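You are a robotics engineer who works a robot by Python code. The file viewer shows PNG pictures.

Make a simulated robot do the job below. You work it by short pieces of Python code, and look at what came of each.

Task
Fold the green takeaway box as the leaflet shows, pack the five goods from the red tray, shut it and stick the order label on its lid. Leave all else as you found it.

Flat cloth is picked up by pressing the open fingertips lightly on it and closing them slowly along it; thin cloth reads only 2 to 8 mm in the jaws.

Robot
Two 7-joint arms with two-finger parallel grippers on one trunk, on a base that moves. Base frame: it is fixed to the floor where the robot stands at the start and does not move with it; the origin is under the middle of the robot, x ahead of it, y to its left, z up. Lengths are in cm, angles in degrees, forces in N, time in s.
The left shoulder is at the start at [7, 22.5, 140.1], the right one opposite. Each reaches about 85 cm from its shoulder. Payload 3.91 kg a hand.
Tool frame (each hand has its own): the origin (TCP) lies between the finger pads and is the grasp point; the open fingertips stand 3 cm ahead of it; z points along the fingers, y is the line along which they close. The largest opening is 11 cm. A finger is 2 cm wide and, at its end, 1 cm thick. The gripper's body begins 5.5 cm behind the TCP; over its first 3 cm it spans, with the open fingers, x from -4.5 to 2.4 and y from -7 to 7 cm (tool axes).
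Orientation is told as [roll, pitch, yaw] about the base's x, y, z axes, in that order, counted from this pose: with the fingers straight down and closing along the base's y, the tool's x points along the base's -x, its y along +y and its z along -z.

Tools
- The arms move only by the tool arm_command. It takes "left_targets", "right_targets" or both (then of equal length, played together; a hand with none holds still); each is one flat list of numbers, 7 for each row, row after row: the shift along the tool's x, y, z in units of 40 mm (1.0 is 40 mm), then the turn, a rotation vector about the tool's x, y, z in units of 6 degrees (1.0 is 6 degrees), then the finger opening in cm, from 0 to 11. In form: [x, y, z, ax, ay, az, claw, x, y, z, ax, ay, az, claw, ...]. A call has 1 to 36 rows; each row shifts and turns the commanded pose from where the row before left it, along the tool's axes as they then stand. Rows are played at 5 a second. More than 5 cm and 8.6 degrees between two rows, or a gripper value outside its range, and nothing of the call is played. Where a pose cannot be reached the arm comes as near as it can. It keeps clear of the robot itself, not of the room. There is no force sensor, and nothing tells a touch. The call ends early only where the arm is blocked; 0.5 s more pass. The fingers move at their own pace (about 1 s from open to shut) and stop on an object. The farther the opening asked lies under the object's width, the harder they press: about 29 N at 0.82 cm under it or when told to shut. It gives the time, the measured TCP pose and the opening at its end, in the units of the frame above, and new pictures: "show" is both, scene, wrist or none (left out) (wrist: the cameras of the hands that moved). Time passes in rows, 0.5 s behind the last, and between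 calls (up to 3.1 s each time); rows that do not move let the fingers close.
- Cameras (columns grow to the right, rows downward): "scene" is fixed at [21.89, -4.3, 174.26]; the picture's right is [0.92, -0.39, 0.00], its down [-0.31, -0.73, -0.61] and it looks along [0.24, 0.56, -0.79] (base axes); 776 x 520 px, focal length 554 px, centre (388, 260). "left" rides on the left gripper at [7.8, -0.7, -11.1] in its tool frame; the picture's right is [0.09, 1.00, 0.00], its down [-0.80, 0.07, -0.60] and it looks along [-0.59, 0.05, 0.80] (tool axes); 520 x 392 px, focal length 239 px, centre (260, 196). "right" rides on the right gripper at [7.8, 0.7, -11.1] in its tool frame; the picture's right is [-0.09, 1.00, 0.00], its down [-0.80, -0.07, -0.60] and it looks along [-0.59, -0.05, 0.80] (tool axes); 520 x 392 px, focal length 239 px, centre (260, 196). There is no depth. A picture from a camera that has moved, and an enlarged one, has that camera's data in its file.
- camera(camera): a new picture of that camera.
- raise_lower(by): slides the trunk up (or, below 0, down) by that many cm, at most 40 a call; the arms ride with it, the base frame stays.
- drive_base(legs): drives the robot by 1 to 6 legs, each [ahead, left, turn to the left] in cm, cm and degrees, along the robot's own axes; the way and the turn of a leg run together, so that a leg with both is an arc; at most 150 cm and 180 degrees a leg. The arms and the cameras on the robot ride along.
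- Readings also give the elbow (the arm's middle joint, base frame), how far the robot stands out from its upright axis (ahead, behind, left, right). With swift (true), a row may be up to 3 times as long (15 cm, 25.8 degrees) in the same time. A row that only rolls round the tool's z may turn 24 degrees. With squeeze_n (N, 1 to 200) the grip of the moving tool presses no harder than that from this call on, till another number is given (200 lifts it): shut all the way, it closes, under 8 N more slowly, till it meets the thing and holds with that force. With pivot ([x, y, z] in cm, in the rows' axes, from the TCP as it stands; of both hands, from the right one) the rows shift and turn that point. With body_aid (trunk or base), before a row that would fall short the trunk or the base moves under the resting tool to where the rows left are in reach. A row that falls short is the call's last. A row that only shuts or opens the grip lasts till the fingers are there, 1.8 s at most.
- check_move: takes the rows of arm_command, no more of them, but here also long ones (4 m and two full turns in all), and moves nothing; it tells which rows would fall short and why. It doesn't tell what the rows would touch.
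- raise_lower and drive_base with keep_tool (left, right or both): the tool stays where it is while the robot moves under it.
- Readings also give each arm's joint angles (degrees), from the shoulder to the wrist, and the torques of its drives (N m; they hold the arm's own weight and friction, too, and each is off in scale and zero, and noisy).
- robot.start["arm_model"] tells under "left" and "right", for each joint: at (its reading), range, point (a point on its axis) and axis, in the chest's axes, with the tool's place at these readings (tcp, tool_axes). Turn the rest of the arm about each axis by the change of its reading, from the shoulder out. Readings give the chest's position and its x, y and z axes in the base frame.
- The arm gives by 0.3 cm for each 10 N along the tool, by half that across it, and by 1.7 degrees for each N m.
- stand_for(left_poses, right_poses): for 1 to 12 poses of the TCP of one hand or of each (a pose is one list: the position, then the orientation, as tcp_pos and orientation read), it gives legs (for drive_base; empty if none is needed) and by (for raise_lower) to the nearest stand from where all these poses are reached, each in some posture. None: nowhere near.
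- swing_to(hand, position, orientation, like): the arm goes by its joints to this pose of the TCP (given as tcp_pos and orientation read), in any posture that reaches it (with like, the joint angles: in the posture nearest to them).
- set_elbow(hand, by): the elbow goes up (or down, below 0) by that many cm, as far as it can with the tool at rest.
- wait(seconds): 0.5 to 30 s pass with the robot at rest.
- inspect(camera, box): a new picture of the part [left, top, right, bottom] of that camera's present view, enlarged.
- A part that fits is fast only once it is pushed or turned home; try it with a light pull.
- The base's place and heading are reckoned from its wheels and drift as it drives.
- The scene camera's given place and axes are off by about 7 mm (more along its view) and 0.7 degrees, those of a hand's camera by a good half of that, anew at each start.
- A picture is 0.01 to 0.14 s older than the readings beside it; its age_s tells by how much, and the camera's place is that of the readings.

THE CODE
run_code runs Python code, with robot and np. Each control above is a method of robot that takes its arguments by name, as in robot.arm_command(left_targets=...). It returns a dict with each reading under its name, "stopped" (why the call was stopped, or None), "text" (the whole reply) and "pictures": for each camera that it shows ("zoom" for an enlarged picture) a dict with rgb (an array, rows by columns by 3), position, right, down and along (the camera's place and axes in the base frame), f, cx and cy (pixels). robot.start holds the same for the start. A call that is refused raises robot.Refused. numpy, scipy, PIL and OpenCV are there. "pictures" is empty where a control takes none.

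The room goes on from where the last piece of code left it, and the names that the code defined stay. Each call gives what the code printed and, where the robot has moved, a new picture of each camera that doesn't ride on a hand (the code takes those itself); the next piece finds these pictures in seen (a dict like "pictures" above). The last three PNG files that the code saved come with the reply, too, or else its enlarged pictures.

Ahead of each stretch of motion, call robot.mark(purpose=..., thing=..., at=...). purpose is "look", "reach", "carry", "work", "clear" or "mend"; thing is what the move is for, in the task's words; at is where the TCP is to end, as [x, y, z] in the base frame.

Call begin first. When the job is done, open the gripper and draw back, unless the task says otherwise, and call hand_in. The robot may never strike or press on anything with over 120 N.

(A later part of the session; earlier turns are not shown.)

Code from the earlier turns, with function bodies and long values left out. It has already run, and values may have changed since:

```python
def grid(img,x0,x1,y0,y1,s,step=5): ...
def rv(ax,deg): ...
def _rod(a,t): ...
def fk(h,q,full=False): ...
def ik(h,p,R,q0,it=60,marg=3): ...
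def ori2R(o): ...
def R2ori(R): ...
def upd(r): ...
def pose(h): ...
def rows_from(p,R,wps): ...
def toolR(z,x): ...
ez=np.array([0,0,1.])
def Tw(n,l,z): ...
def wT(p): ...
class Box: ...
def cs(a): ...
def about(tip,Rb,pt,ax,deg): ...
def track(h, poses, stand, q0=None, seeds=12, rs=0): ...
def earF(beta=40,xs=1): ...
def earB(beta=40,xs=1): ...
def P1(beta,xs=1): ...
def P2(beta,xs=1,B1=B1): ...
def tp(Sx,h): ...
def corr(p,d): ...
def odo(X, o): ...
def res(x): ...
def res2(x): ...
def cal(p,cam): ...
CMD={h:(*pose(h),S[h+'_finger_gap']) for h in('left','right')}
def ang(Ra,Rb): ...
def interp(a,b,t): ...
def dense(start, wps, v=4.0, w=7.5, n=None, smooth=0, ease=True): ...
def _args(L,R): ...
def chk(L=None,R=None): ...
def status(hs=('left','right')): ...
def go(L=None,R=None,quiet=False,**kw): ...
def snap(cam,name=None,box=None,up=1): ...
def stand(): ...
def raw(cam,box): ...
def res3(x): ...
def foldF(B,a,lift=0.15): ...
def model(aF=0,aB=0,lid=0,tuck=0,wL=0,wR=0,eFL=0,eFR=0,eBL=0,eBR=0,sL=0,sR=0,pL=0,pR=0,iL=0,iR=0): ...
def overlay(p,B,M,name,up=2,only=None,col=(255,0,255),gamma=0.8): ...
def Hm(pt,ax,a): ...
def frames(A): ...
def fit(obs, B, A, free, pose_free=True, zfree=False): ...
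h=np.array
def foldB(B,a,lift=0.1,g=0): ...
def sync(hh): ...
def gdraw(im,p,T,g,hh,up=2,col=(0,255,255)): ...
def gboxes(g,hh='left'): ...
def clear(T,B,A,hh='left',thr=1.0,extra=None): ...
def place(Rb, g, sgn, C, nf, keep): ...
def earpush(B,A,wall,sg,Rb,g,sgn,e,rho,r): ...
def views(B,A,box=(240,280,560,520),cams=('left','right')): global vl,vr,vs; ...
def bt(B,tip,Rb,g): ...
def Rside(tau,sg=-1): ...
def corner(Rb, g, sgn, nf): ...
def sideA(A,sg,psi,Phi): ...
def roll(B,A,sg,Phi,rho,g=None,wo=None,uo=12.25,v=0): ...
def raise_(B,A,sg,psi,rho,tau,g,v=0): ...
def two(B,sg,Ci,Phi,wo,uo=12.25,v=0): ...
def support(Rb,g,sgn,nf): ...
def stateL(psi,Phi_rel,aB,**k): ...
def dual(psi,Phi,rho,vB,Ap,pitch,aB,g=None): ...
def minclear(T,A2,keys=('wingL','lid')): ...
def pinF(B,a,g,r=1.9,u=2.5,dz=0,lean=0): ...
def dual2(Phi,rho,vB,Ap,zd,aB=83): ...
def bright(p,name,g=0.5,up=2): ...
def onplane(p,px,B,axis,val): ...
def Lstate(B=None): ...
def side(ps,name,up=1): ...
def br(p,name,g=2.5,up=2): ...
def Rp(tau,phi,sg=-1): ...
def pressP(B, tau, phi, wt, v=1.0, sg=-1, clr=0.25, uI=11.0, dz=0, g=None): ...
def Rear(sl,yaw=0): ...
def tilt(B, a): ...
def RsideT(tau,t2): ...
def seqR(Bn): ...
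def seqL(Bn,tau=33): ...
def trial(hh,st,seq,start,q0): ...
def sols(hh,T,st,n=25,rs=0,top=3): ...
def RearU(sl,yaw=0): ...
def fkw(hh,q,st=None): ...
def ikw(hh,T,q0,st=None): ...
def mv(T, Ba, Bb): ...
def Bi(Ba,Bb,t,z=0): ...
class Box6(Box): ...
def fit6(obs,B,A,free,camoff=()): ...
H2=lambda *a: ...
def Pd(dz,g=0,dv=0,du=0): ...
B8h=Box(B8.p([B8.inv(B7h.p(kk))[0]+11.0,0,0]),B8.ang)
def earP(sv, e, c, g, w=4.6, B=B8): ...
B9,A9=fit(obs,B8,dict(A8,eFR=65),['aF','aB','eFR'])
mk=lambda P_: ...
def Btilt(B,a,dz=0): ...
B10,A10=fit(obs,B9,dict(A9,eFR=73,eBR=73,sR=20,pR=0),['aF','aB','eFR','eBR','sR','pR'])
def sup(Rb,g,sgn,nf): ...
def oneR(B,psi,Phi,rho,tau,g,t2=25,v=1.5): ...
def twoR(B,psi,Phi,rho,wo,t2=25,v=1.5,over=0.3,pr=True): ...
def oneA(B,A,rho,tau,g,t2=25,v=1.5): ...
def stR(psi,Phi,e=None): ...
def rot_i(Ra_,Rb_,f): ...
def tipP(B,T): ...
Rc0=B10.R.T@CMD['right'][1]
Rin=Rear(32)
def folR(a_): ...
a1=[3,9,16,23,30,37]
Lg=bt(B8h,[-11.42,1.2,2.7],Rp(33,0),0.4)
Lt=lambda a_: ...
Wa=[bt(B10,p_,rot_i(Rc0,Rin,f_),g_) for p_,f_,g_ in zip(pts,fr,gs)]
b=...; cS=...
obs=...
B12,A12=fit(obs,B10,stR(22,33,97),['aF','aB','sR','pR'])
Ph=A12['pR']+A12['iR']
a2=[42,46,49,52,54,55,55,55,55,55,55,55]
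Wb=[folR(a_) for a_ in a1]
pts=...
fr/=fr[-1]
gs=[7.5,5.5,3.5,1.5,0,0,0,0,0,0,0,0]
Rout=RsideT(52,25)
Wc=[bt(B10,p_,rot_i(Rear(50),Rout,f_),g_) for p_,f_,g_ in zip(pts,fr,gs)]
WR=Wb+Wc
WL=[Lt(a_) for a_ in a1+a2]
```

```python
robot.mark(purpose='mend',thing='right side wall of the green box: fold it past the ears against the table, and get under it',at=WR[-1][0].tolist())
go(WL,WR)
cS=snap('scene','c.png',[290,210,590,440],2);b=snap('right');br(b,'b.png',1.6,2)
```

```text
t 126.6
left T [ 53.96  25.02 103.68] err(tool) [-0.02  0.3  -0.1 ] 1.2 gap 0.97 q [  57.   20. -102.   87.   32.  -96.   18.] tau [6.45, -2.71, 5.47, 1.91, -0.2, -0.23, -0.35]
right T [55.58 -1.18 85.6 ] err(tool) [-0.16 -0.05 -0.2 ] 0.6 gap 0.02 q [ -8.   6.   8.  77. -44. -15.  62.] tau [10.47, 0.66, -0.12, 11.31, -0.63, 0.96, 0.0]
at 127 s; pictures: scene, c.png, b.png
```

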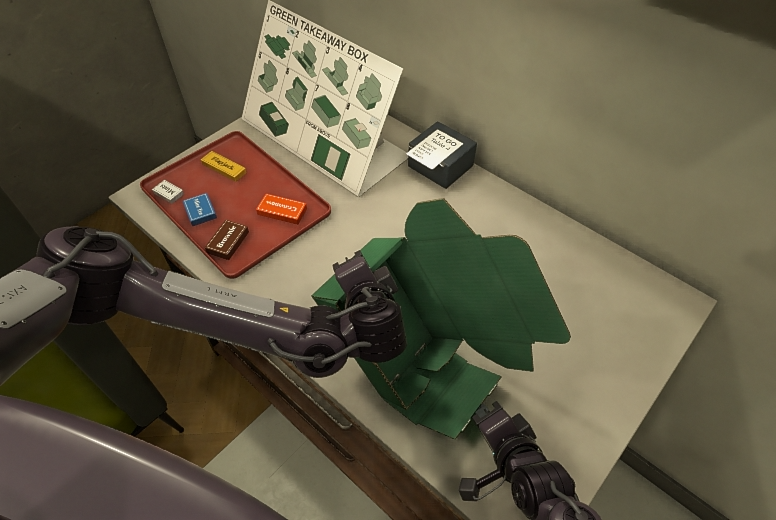

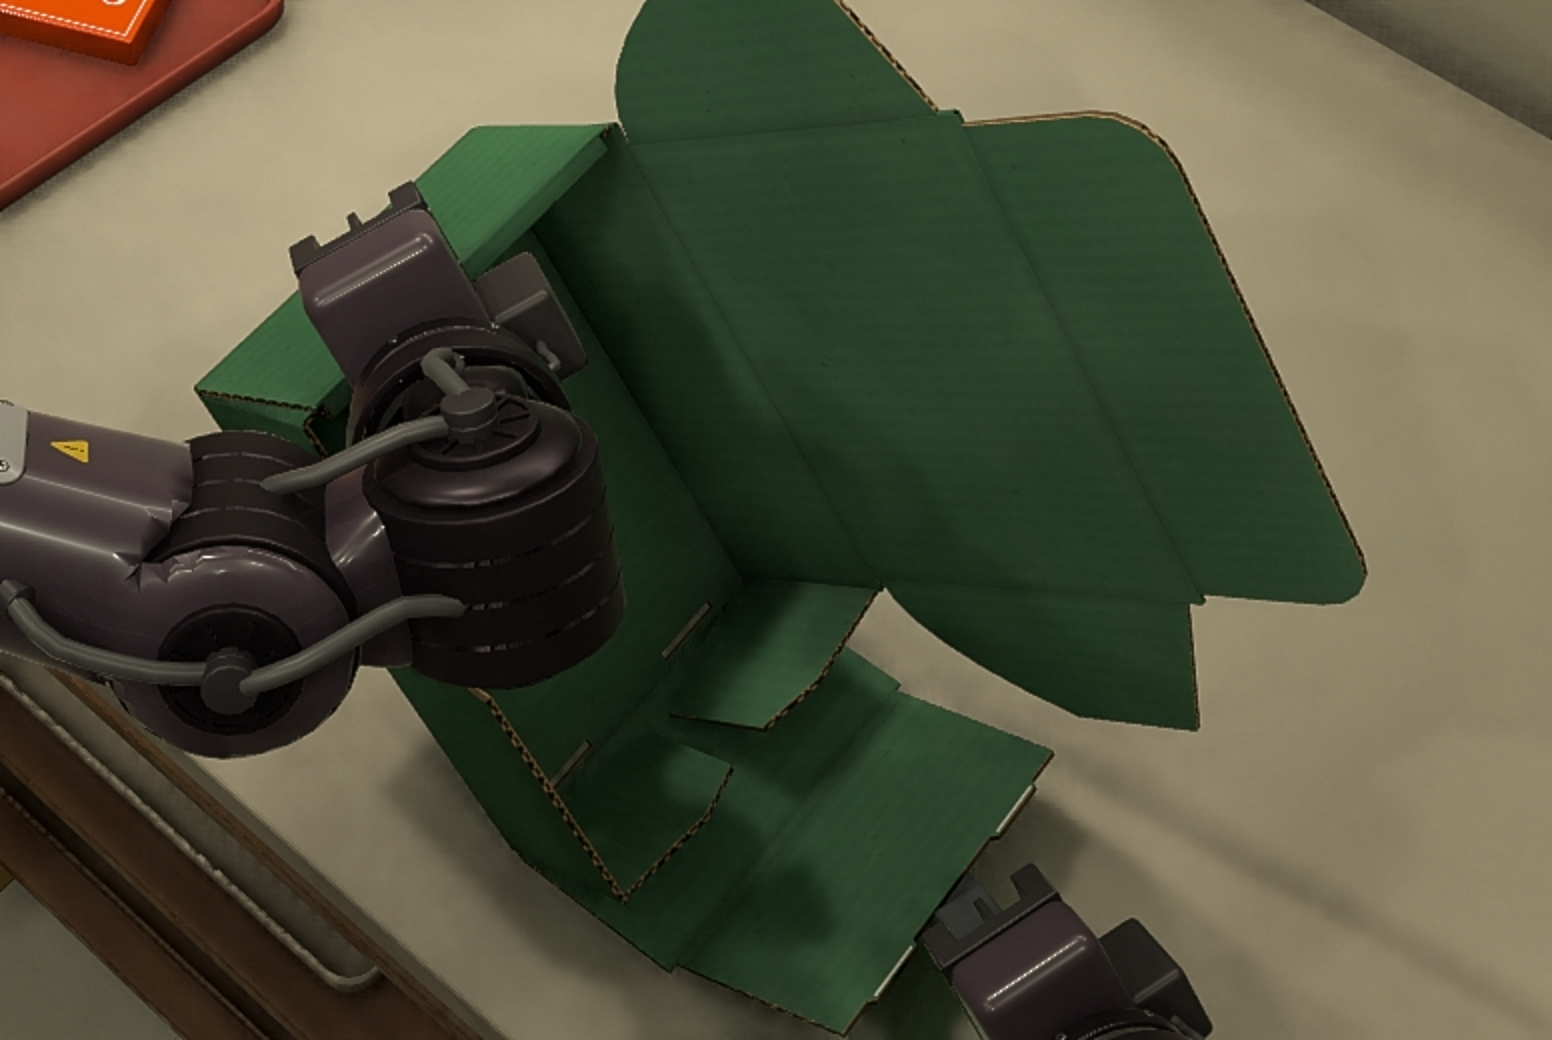

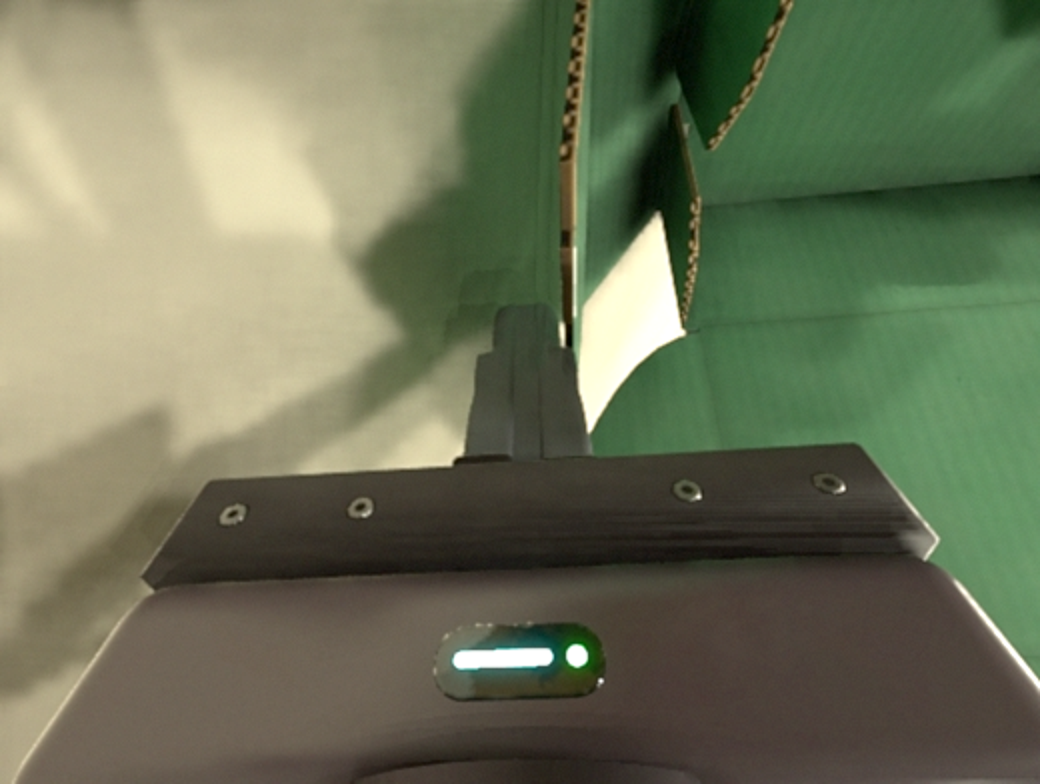

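```python
def oneT(a_,psi,Phi,rho,tau,g,t2=25,v=1.5):
    B=Btilt(B12,a_);A=stR(psi,Phi);F=frames(A)['innerR'];C=(F@h([20.25+rho,0,-0.15,1]))[:3];nf=-F[:3,2];Rb=B.R.T@B12.R@RsideT(tau,t2)
    t=C-sup(Rb,g,1,nf);t[1]=v;return bt(B,t,Rb,g),A,B
SS=[(55,55,42,6.2,55,0),(53,55,52,5.7,58,0),(49,54,58,5.3,62,0),(43,53,60,5,65,0),(36,53,60,4.8,68,0),(28.5,53,60,4.7,69,0),(21,54,60,4.6,69,0),(14,55,61,4.6,68,0),(8,57,62,4.5,67,1),(3,60,63,4.5,66,2.5),(0,64,65,4.4,64,4),(0,71,68,4.4,61,5.3)]
EE=[oneT(*s_) for s_ in SS]
E2=[(*twoR(B12,78,72,4.3,4.9,over=0.1),B12),(*twoR(B12,84,78,4.2,4.7,over=0.3),B12),(*twoR(B12,88,87,4.2,4.5,t2=26,over=0.45),B12),(*twoR(B12,89,98,4.2,4.3,t2=27,over=0.5),B12)]
for T_,A_,B_ in EE+E2: print(tipP(B12,T_),round(T_[2],1),clear(T_,B_,A_,'right',0.6))
WR=[e[0] for e in EE+E2];gs=[w[2] for w in WR];WR=[(w[0],w[1],gs[min(i+1,len(gs)-1)] if gs[min(i+1,len(gs)-1)]>w[2] else w[2]) for i,w in enumerate(WR)]
WL=[Lt(s_[0]) for s_ in SS]+[Lt(0)]*4
print([round(float(np.linalg.norm(a_[0]-b_[0])),1) for a_,b_ in zip([CMD['right']]+WR[:-1],WR)],max(ang(a_[1],b_[1]) for a_,b_ in zip(WR[:-1],WR[1:])))
ok=chk(WL,WR)
```

```text
78 72 [11.4  7.9 59.5  6.7]
84 78 [10.4  7.5 52.6  6.4]
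88 87 [ 9.7  6.9 45.3  6.1]
89 98 [ 9.5  6.4 39.5  5.6]
[25.5  1.5  3.6] 0 {'innerR/tip+': -0.1, 'innerR/fin+': 0.5}
[24.4  1.5  4.5] 0 {'innerR/tip+': -0.0, 'innerR/fin+': 0.4}
[23.4  1.5  5.1] 0 {'innerR/tip+': 0.0}
[22.5  1.5  5.8] 0 {'innerR/tip+': -0.1}
[21.6  1.5  6.8] 0 {'innerR/tip+': -0.0, 'innerR/tip-': 0.5}
[20.5  1.5  7.9] 0 {'innerR/tip+': 0.1, 'innerR/tip-': 0.4}
[19.1  1.5  8.9] 0 {'innerR/tip+': 0.0, 'innerR/tip-': 0.3}
[17.6  1.5  9.9] 0 {'innerR/tip+': -0.0, 'innerR/tip-': 0.1}
[16.2  1.5 10.1] 1 {'innerR/tip+': -0.0, 'innerR/tip-': 0.0}
[14.8  1.5 10. ] 2.5 {'spineR/tip-': 0.5, 'innerR/tip+': 0.0, 'innerR/tip-': -0.3}
[13.7  1.5  9.5] 4 {'outerR/tip-': -0.3, 'spineR/tip-': -0.5, 'innerR/tip+': 0.0, 'innerR/tip-': -0.3}
[12.5  1.5  8.9] 5.3 {'outerR/tip-': -0.3, 'spineR/tip-': 0.4, 'innerR/tip+': 0.0}
[11.4  1.5  7.9] 6.7 {'outerR/tip-': -0.0, 'innerR/tip+': 0.1}
[10.4  1.5  7.5] 6.4 {'earBR/tip-': 0.3, 'outerR/tip-': -0.1, 'innerR/tip+': 0.1}
[9.7 1.5 6.9] 6.1 {'earBR/tip-': -0.0, 'outerR/tip-': -0.3, 'innerR/tip+': 0.1}
[9.5 1.5 6.4] 5.6 {'earBR/tip-': -0.2, 'outerR/tip-': -0.3, 'innerR/tip+': 0.1}
[2.1, 1.3, 1.0, 1.0, 1.2, 1.5, 1.7, 1.8, 1.5, 1.4, 1.3, 1.4, 1.5, 1.2, 1.0, 0.6] 7.335810635048752
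check 16 rows: every row is in reach
at 127 s; pictures: scene
```

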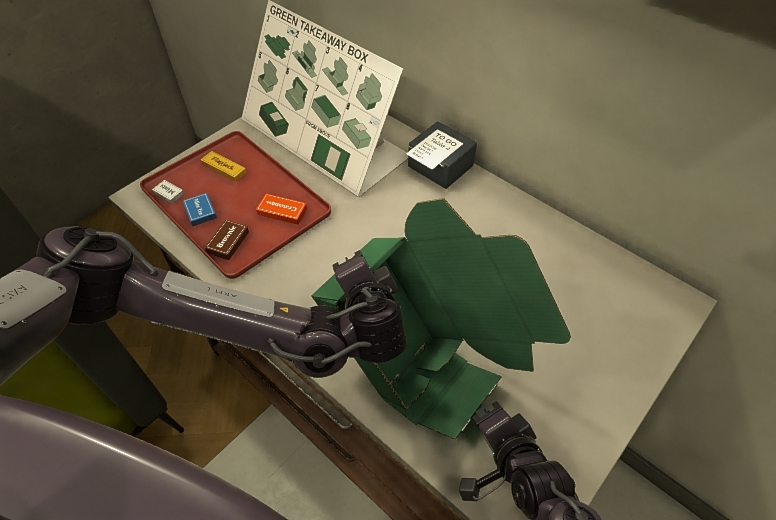

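```python
SS=[(55,55,42,6.2,55,0),(53,55,52,5.7,58,0),(49,54,58,5.3,62,0),(43,53,60,5,65,0),(36,53,60,4.8,68,0),(28.5,53,60,4.7,69,1),(21,54,60,4.6,69,2.5),(14,55,61,4.6,68,4),(8,57,62,4.5,68,5.3),(3,60,63,4.5,67,6.2),(0,64,65,4.4,66,6.6),(0,71,68,4.4,63,6.7)]
EE=[oneT(*s_) for s_ in SS]
print([clear(T_,B_,A_,'right',0.0) for T_,A_,B_ in EE])
WR=[e[0] for e in EE+E2];gs=[w[2] for w in WR];WR=[(w[0],w[1],max(gs[min(i+1,len(gs)-1)],w[2])) for i,w in enumerate(WR)]
if chk(WL,WR):
    robot.mark(purpose='work',thing='right side wall of the green box: raise it and roll the inner wall over',at=WR[-1][0].tolist())
    go(WL,WR)
    cS=snap('scene','c.png',[250,230,550,460],2);b=snap('right');br(b,'b.png',1.6,2)
```

```text
[{'innerR/tip+': -0.1}, {'innerR/tip+': -0.0}, {}, {'innerR/tip+': -0.1}, {'innerR/tip+': -0.0}, {}, {}, {'innerR/tip+': -0.0}, {'innerR/tip+': -0.0}, {}, {}, {}]
check 16 rows: every row is in reach
t 130.5
left T [53.44 39.34 87.25] err(tool) [0.12 0.34 0.01] 0.6 gap 0.92 q [ 16.  14.  -9.  65. -27. -41.  16.] tau [9.44, -3.73, 0.34, 6.98, -1.4, 0.71, 0.07]
right T [54.83 16.31 90.46] err(tool) [ 0.01 -0.32 -0.13] 1.0 gap 5.81 q [ -0.  -7. -15.  81.  -8. -38.  49.] tau [15.0, -6.58, -4.58, 14.15, -1.87, 1.49, 0.19]
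at 131 s; pictures: scene, c.png, b.png
```

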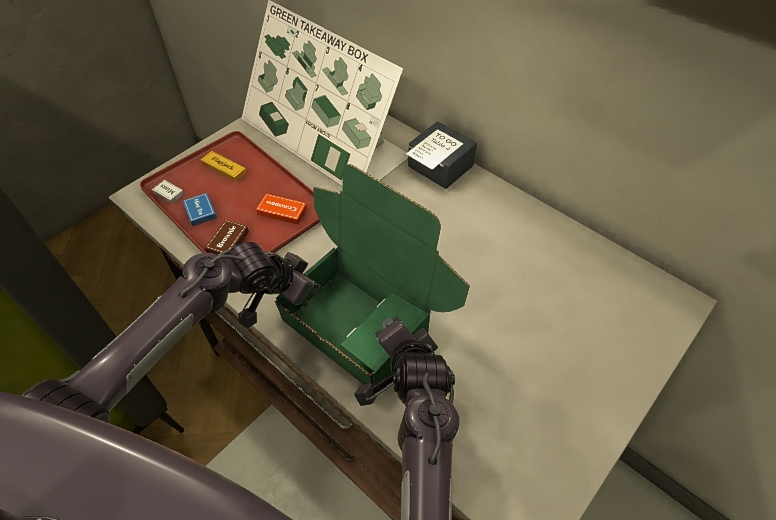

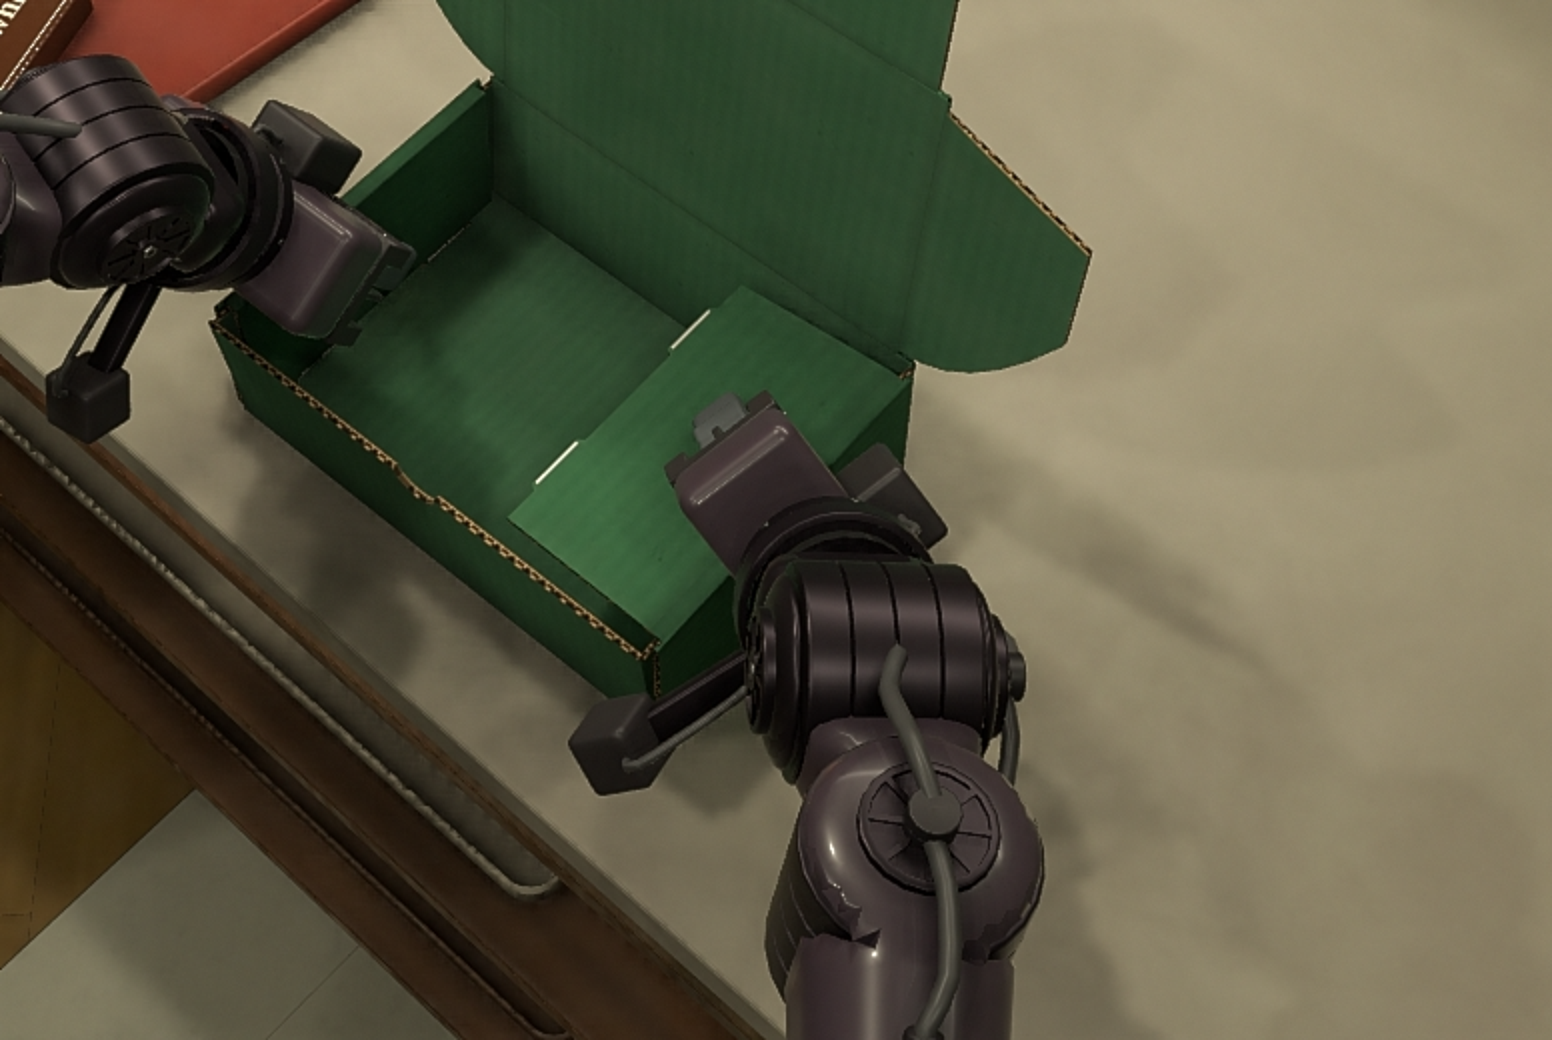

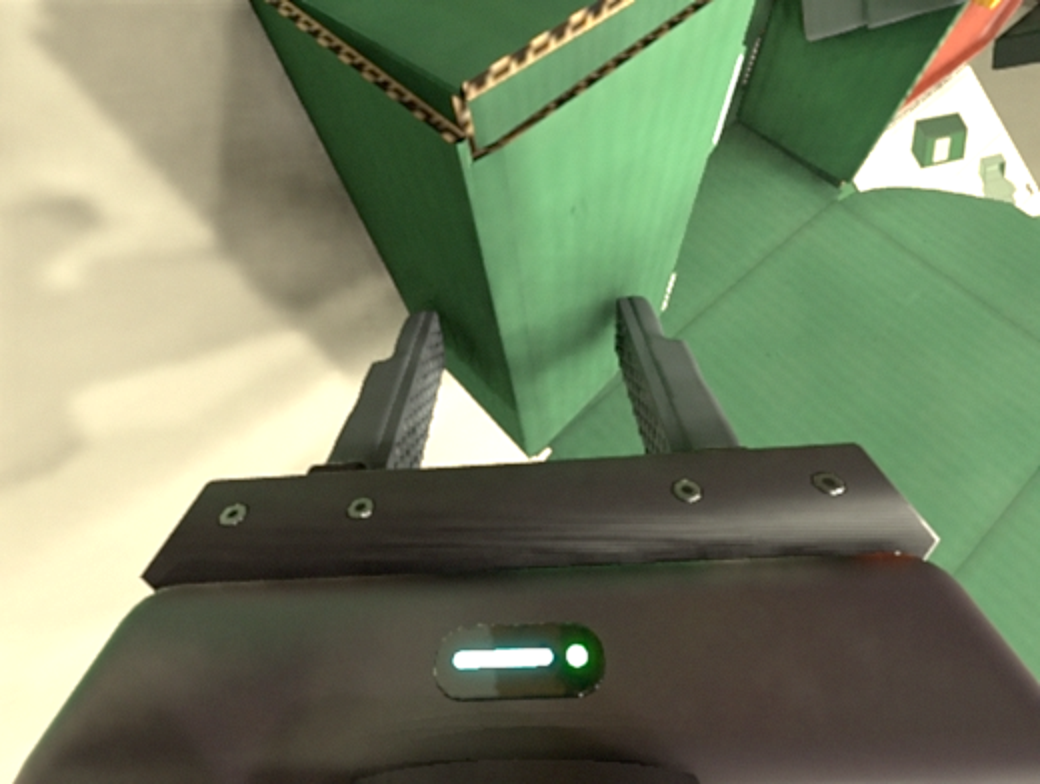

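```python
z1=snap('right',None,[190,0,320,98]);br(z1,'a.png',2.2,2)
z2=snap('scene',None,[340,330,400,390]);br(z2,'b.png',3,1.5)
a=snap('left');br(a,'c.png',1.6,2)
obs=[(cS,'innerR',(27.62,-7.05,0),H2(508,518)),(cS,'innerR',(27.62,7.05,0),H2(743,286)),(cS,'outerR',(19.55,-7.73,0),H2(657,652)),(cS,'outerR',(19.55,7.73,0),H2(912,372)),
 (cS,'outerL',(-19.55,7.73,0),H2(478,81)),(cS,'base',(-11.7,-7.73,0),H2(243,408)),(cS,'back',(11.55,15.33,0),H2(914,362)),(cS,'front',(11.55,-15.21,0),H2(643,655)),(cS,'front',(-11.55,-15.21,0),H2(211,323)),
 (b,'outerR',(19.55,-7.73,0),H2(462,137)),(b,'innerR',(20.25,-7.35,0),H2(476,155)),(b,'outerR',(19.55,7.73,0),H2(530,452)),(b,'front',(11.55,-15.21,0),H2(460,95))]
B13,A13=fit6(obs,B12,stR(89,98),['aF','aB','sR','pR','iR'],camoff=(b,));print(B12.inv(B13.c))
```

```text
T [54.65 28.2  81.93] rot [-0.2  0.2  0.3] {'aF': 86.4, 'aB': 83.8, 'sR': 88.7, 'pR': 51.4, 'iR': 44.9} off [0.24 0.3  0.06] res [ 1.8  0.4  1.2 -0.8 -0.3 -1.1 -1.4  1.8 -1.1 -0.3  0.3  1.1 -0.1 -0.1 -0.   0.3  0.2 -1.1 -1.4  0.3 25.4 -0.3 -0.2  0.1 -0.2 -0.1]
[-0.38  0.22 -0.18]
at 131 s; pictures: a.png, b.png, c.png
```

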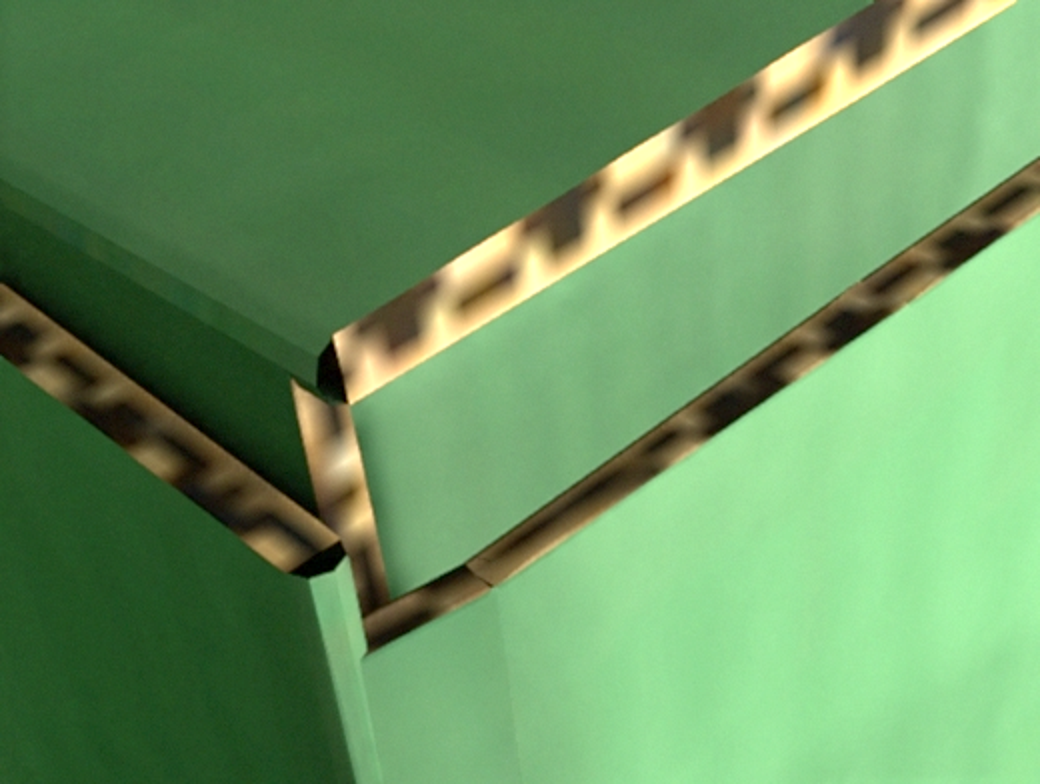

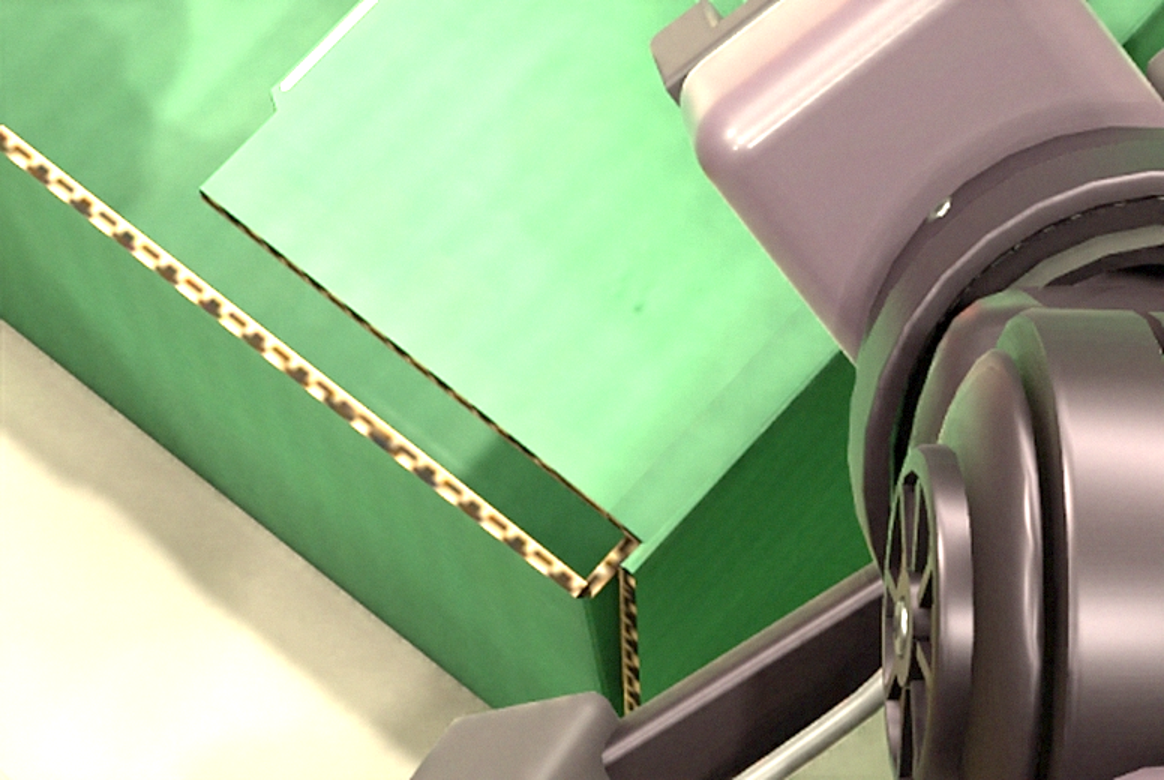

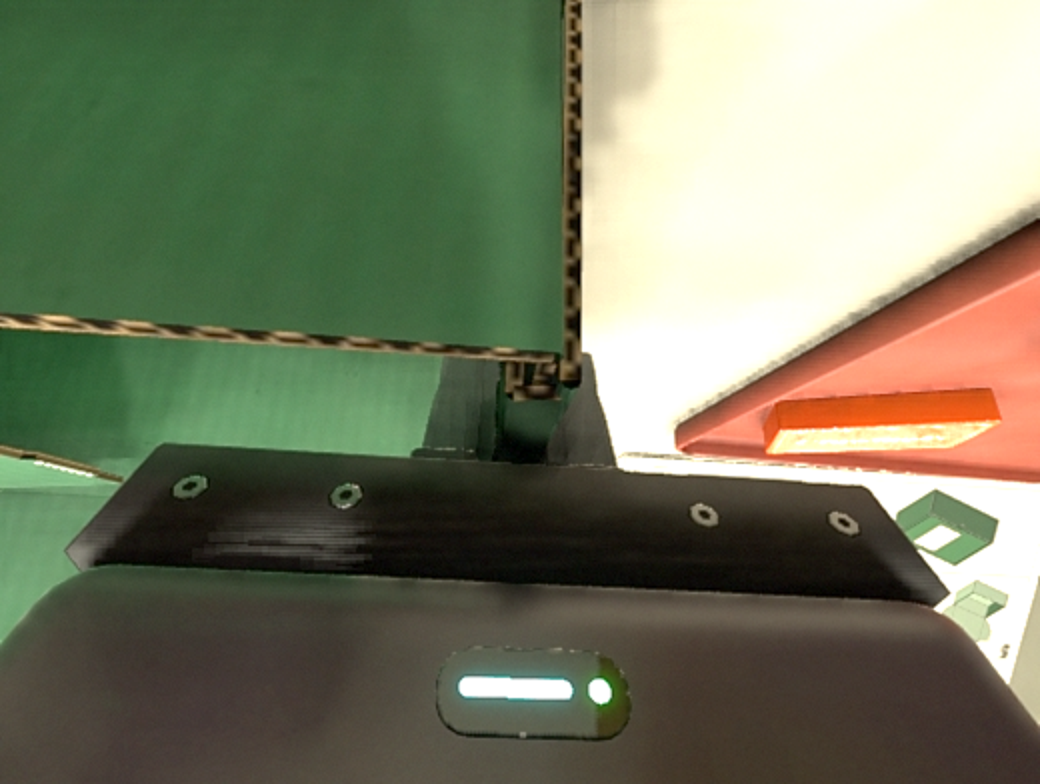

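```python
def stR(psi,Phi,e=90):
    p_=float(np.interp(Phi,[97,135,180],[80,87,90]));return dict(A10,sR=psi,pR=p_,iR=Phi-p_,eFR=e,eBR=e,aF=86.4,aB=85)
EE=[twoR(B12,89,98,4.0,4.3,t2=27,over=0.5),twoR(B12,89,115,4.2,4.1,t2=28,over=0.5,v=1.7),twoR(B12,89,133,4.5,3.8,t2=30,v=2,over=0.45),twoR(B12,89,150,5.0,3.3,t2=31,v=2.3,over=0.45),twoR(B12,89,164,5.4,2.7,t2=31,v=2.5,over=0.4)]
Sq=bt(B12,[11.1,2.5,2.65],RsideT(1,31),0)
for T_,A_ in EE+[(Sq,stR(90,180))]: print(tipP(B12,T_),round(T_[2],1),clear(T_,B12,A_,'right',0.8))
print(tipP(B12,CMD['right']))
W=dense(CMD['right'],[e[0] for e in EE[1:]],n=9,v=1.2,w=6,ease=False)
gs=[w[2] for w in W]+[1.4];W=[(w[0],w[1],0.5*(gs[i]+gs[i+1])) for i,w in enumerate(W)]
W+=[interp(W[-1],Sq,0.6)[:2]+(1.0,),Sq,Sq]
print([round(w[2],1) for w in W])
if chk(None,W):
    robot.mark(purpose='work',thing='right inner wall of the green box: roll it in and press it against the ears',at=W[-1][0].tolist())
    go(None,W);status(['left'])
    cS=snap('scene','c.png',[250,230,550,460],2);b=snap('right');br(b,'b.png',2,2)
```

```text
89 98 [ 9.5  6.3 38.2  5.4]
89 115 [ 9.5  5.6 28.8  4.8]
89 133 [ 9.7  4.8 18.8  4. ]
89 150 [10.   3.8 10.1  3.1]
89 164 [10.5  2.9  5.5  2.1]
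[9.5 1.5 6.3] 5.4 {'earBR/tip-': -0.1, 'outerR/tip-': -0.3, 'outerR/fin-': 0.8, 'innerR/tip+': -0.0}
[9.5 1.7 5.6] 4.8 {'earBR/tip-': -0.2, 'outerR/tip-': -0.2, 'outerR/fin-': 0.5, 'innerR/tip+': 0.1}
[9.7 2.  4.8] 4.0 {'earBR/tip-': -0.2, 'earBR/fin-': 0.6, 'earFR/fin-': 0.7, 'outerR/tip-': -0.3, 'outerR/fin-': 0.2, 'innerR/tip+': 0.0}
[10.   2.3  3.8] 3.1 {'earBR/tip-': -0.2, 'earBR/fin-': 0.2, 'earFR/fin-': 0.4, 'outerR/tip-': -0.4, 'outerR/fin-': -0.1, 'spineR/fin-': 0.3, 'innerR/tip+': 0.0, 'innerR/fin+': 0.7}
[10.5  2.5  2.9] 2.1 {'earBR/tip-': -0.2, 'earBR/fin-': 0.0, 'earFR/fin-': 0.2, 'outerR/tip-': -0.3, 'outerR/fin-': -0.2, 'spineR/fin-': 0.0, 'innerR/tip+': 0.0, 'innerR/fin+': 0.4, 'innerR/fin-': 0.7}
[11.1  2.5  2.7] 0 {'earBR/tip+': 0.3, 'earBR/fin+': 0.2, 'earBR/tip-': -0.6, 'earBR/fin-': -0.5, 'earFR/fin+': 0.2, 'earFR/fin-': -0.2, 'outerR/rail': 0.8, 'outerR/tip+': 0.4, 'outerR/fin+': 0.4, 'outerR/tip-': -0.6, 'outerR/fin-': -0.7, 'spineR/rail': 0.8, 'spineR/fin+': -0.3, 'spineR/fin-': -0.6, 'innerR/rail': 0.8, 'innerR/tip+': -0.3, 'innerR/fin+': -0.3, 'innerR/tip-': -0.0, 'innerR/fin-': -0.0}
[9.5 1.5 6.4]
[np.float64(5.2), np.float64(4.9), np.float64(4.6), np.float64(4.3), np.float64(4.0), np.float64(3.6), np.float64(3.2), np.float64(2.5), 1.8, 1.0, 0, 0]
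check 12 rows: every row is in reach
t 133.0
right T [55.39 17.3  88.61] err(tool) [-0.41  0.66 -1.22] 1.6 gap 2.01 q [ 20.  -6. -48.  60.  36. -59.  35.] tau [5.84, -1.22, 2.09, -1.14, -0.81, -1.12, -0.15]
left T [53.24 39.69 87.25] err(tool) [ 0.26  0.69 -0.08] 1.7 gap 0.93 q [ 16.  14. -10.  64. -26. -41.  16.] tau [8.34, -6.21, -1.88, 7.5, -2.4, 0.76, -0.23]
at 133 s; pictures: scene, c.png, b.png
```

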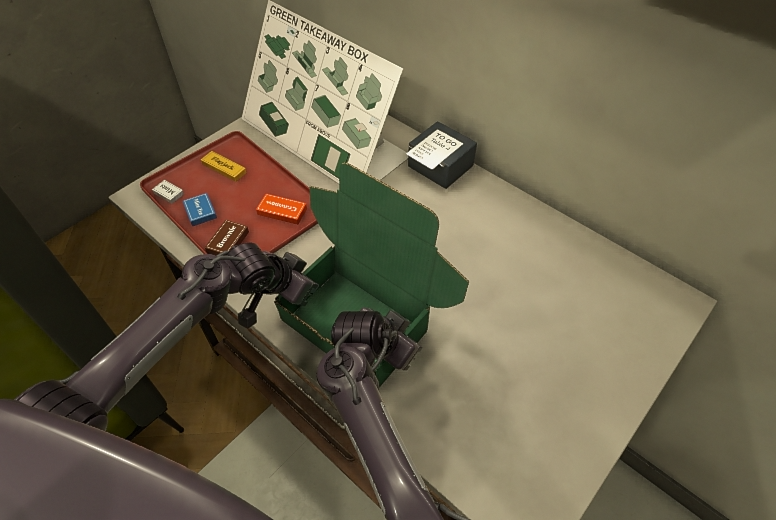

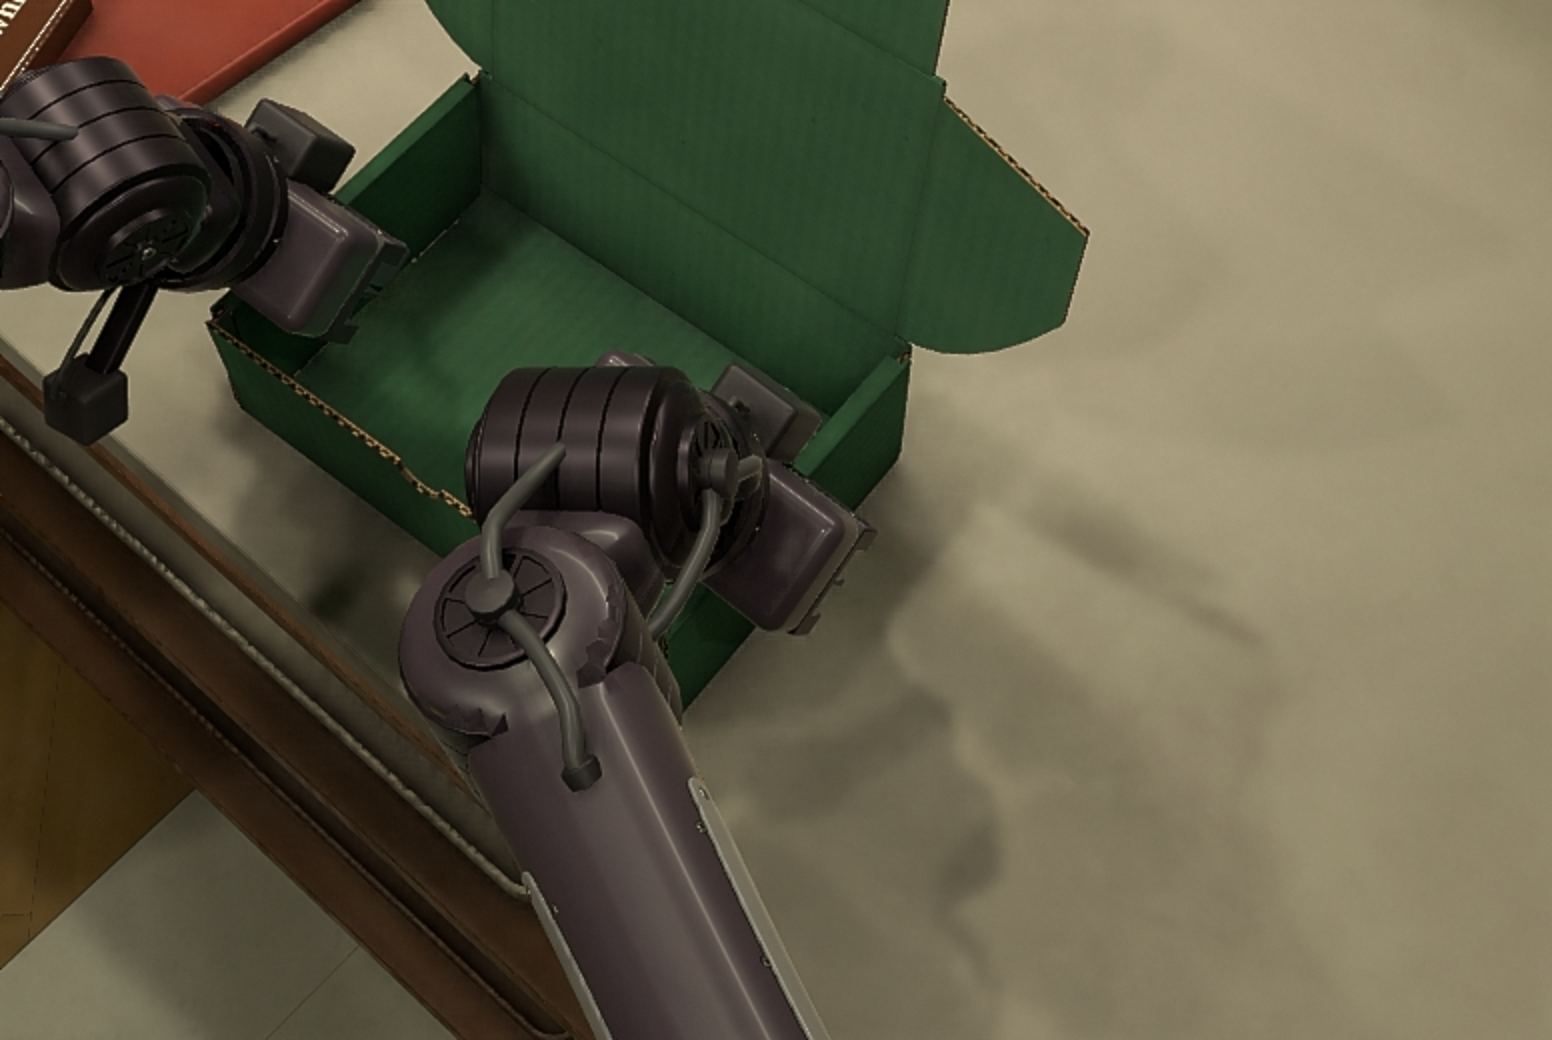

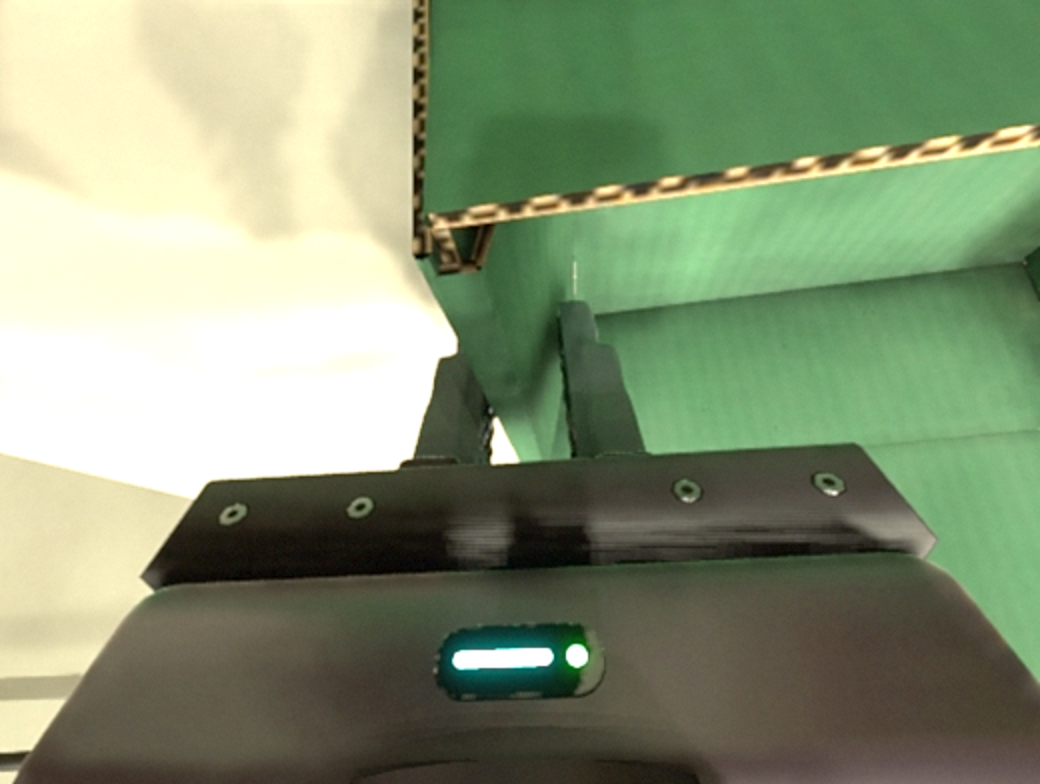

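```python
z1=snap('right',None,[195,90,305,172]);br(z1,'a.png',3,2)
z2=snap('scene',None,[400,290,445,345]);br(z2,'b.png',3,1.5)
a=snap('left');br(a,'c.png',1.6,2)
print(tipP(B12,(*pose('right'),0)),tipP(B12,CMD['right']))
```

```text
[10.4  2.2  3.9] [11.1  2.5  2.7]
at 133 s; pictures: a.png, b.png, c.png
```

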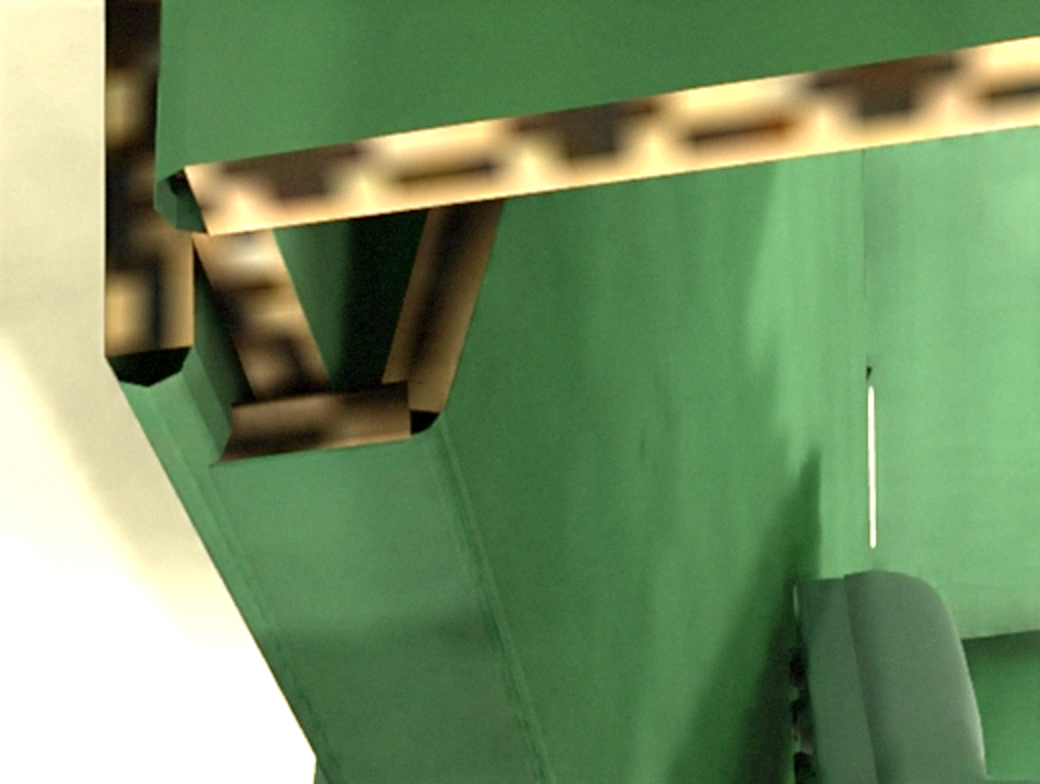

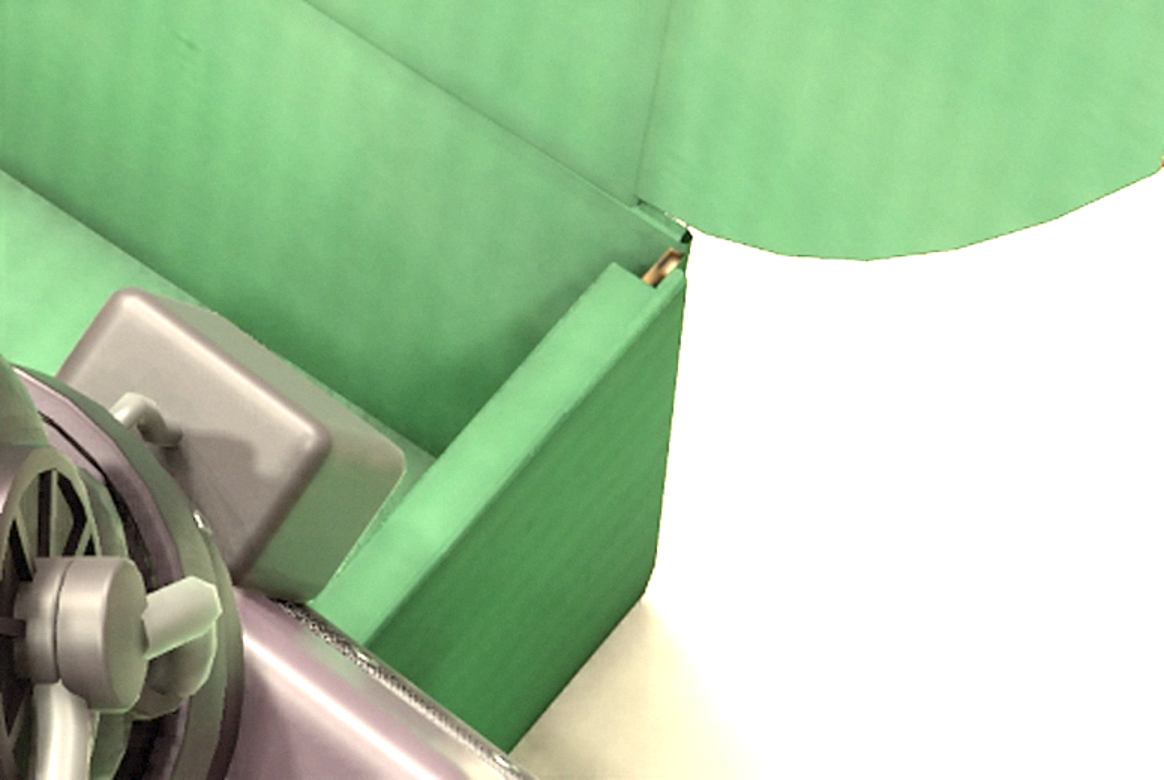

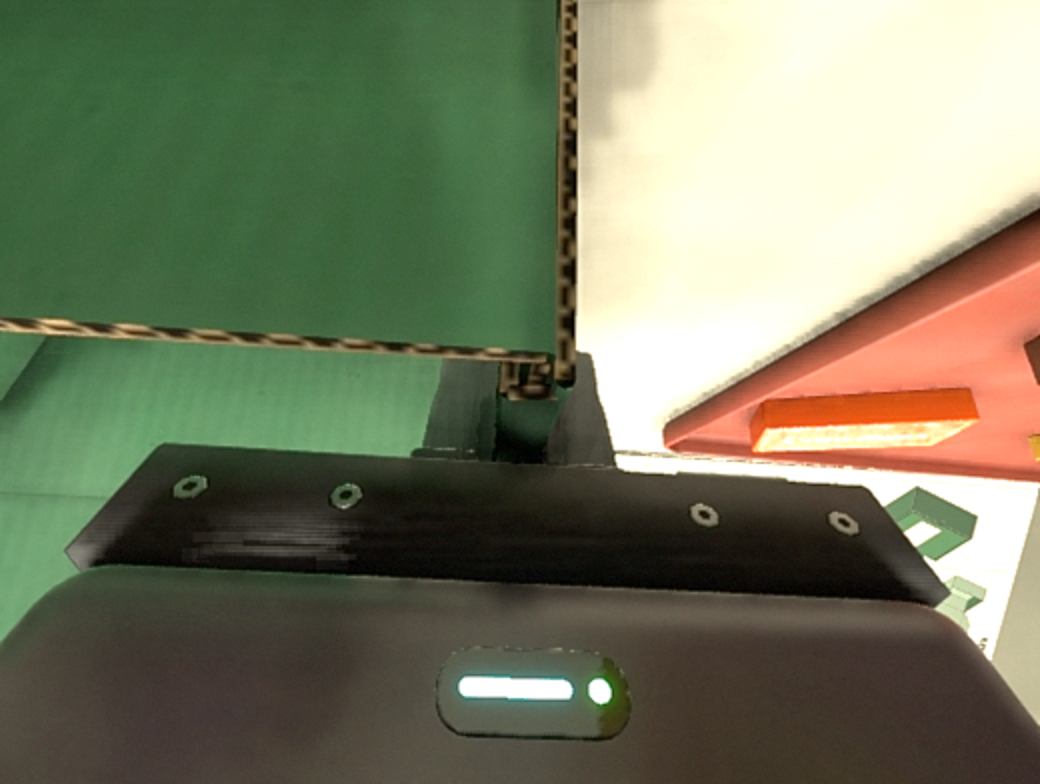

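```python
Rq=lambda u,w,g,tau=0:bt(B12,[u,2.5,w],RsideT(tau,31),g)
W=[Rq(10.7,3.6,2.8,1),Rq(10.45,3.7,2.8),Rq(10.4,3.1,2.8),Rq(10.4,2.4,2.8)]
W2=[Rq(10.4,2.35,0),Rq(10.8,2.35,0),Rq(11.3,2.4,0),Rq(11.4,2.45,0)]
robot.mark(purpose='work',thing='right inner wall of the green box: press it against the ears',at=W2[-1][0].tolist())
go(None,W+W2);status(['left']);print(tipP(B12,(*pose('right'),0)))
z1=snap('right',None,[215,100,325,182]);br(z1,'a.png',3,2)
cS=snap('scene','c.png',[250,230,550,460],2)
```

```text
t 135.5
right T [55.63 16.78 87.83] err(tool) [-0.3   0.34 -0.63] 0.9 gap 1.41 q [ 21.  -5. -51.  59.  33. -60.  39.] tau [14.93, -5.18, 0.9, 8.21, -0.26, 0.28, 0.2]
left T [53.51 39.32 87.14] err(tool) [0.12 0.31 0.14] 1.1 gap 0.93 q [ 16.  14. -10.  64. -26. -41.  16.] tau [9.86, -0.51, 1.03, 7.07, -1.22, 0.67, -0.18]
[11.   2.4  3.2]
at 136 s; pictures: scene, a.png, c.png
```

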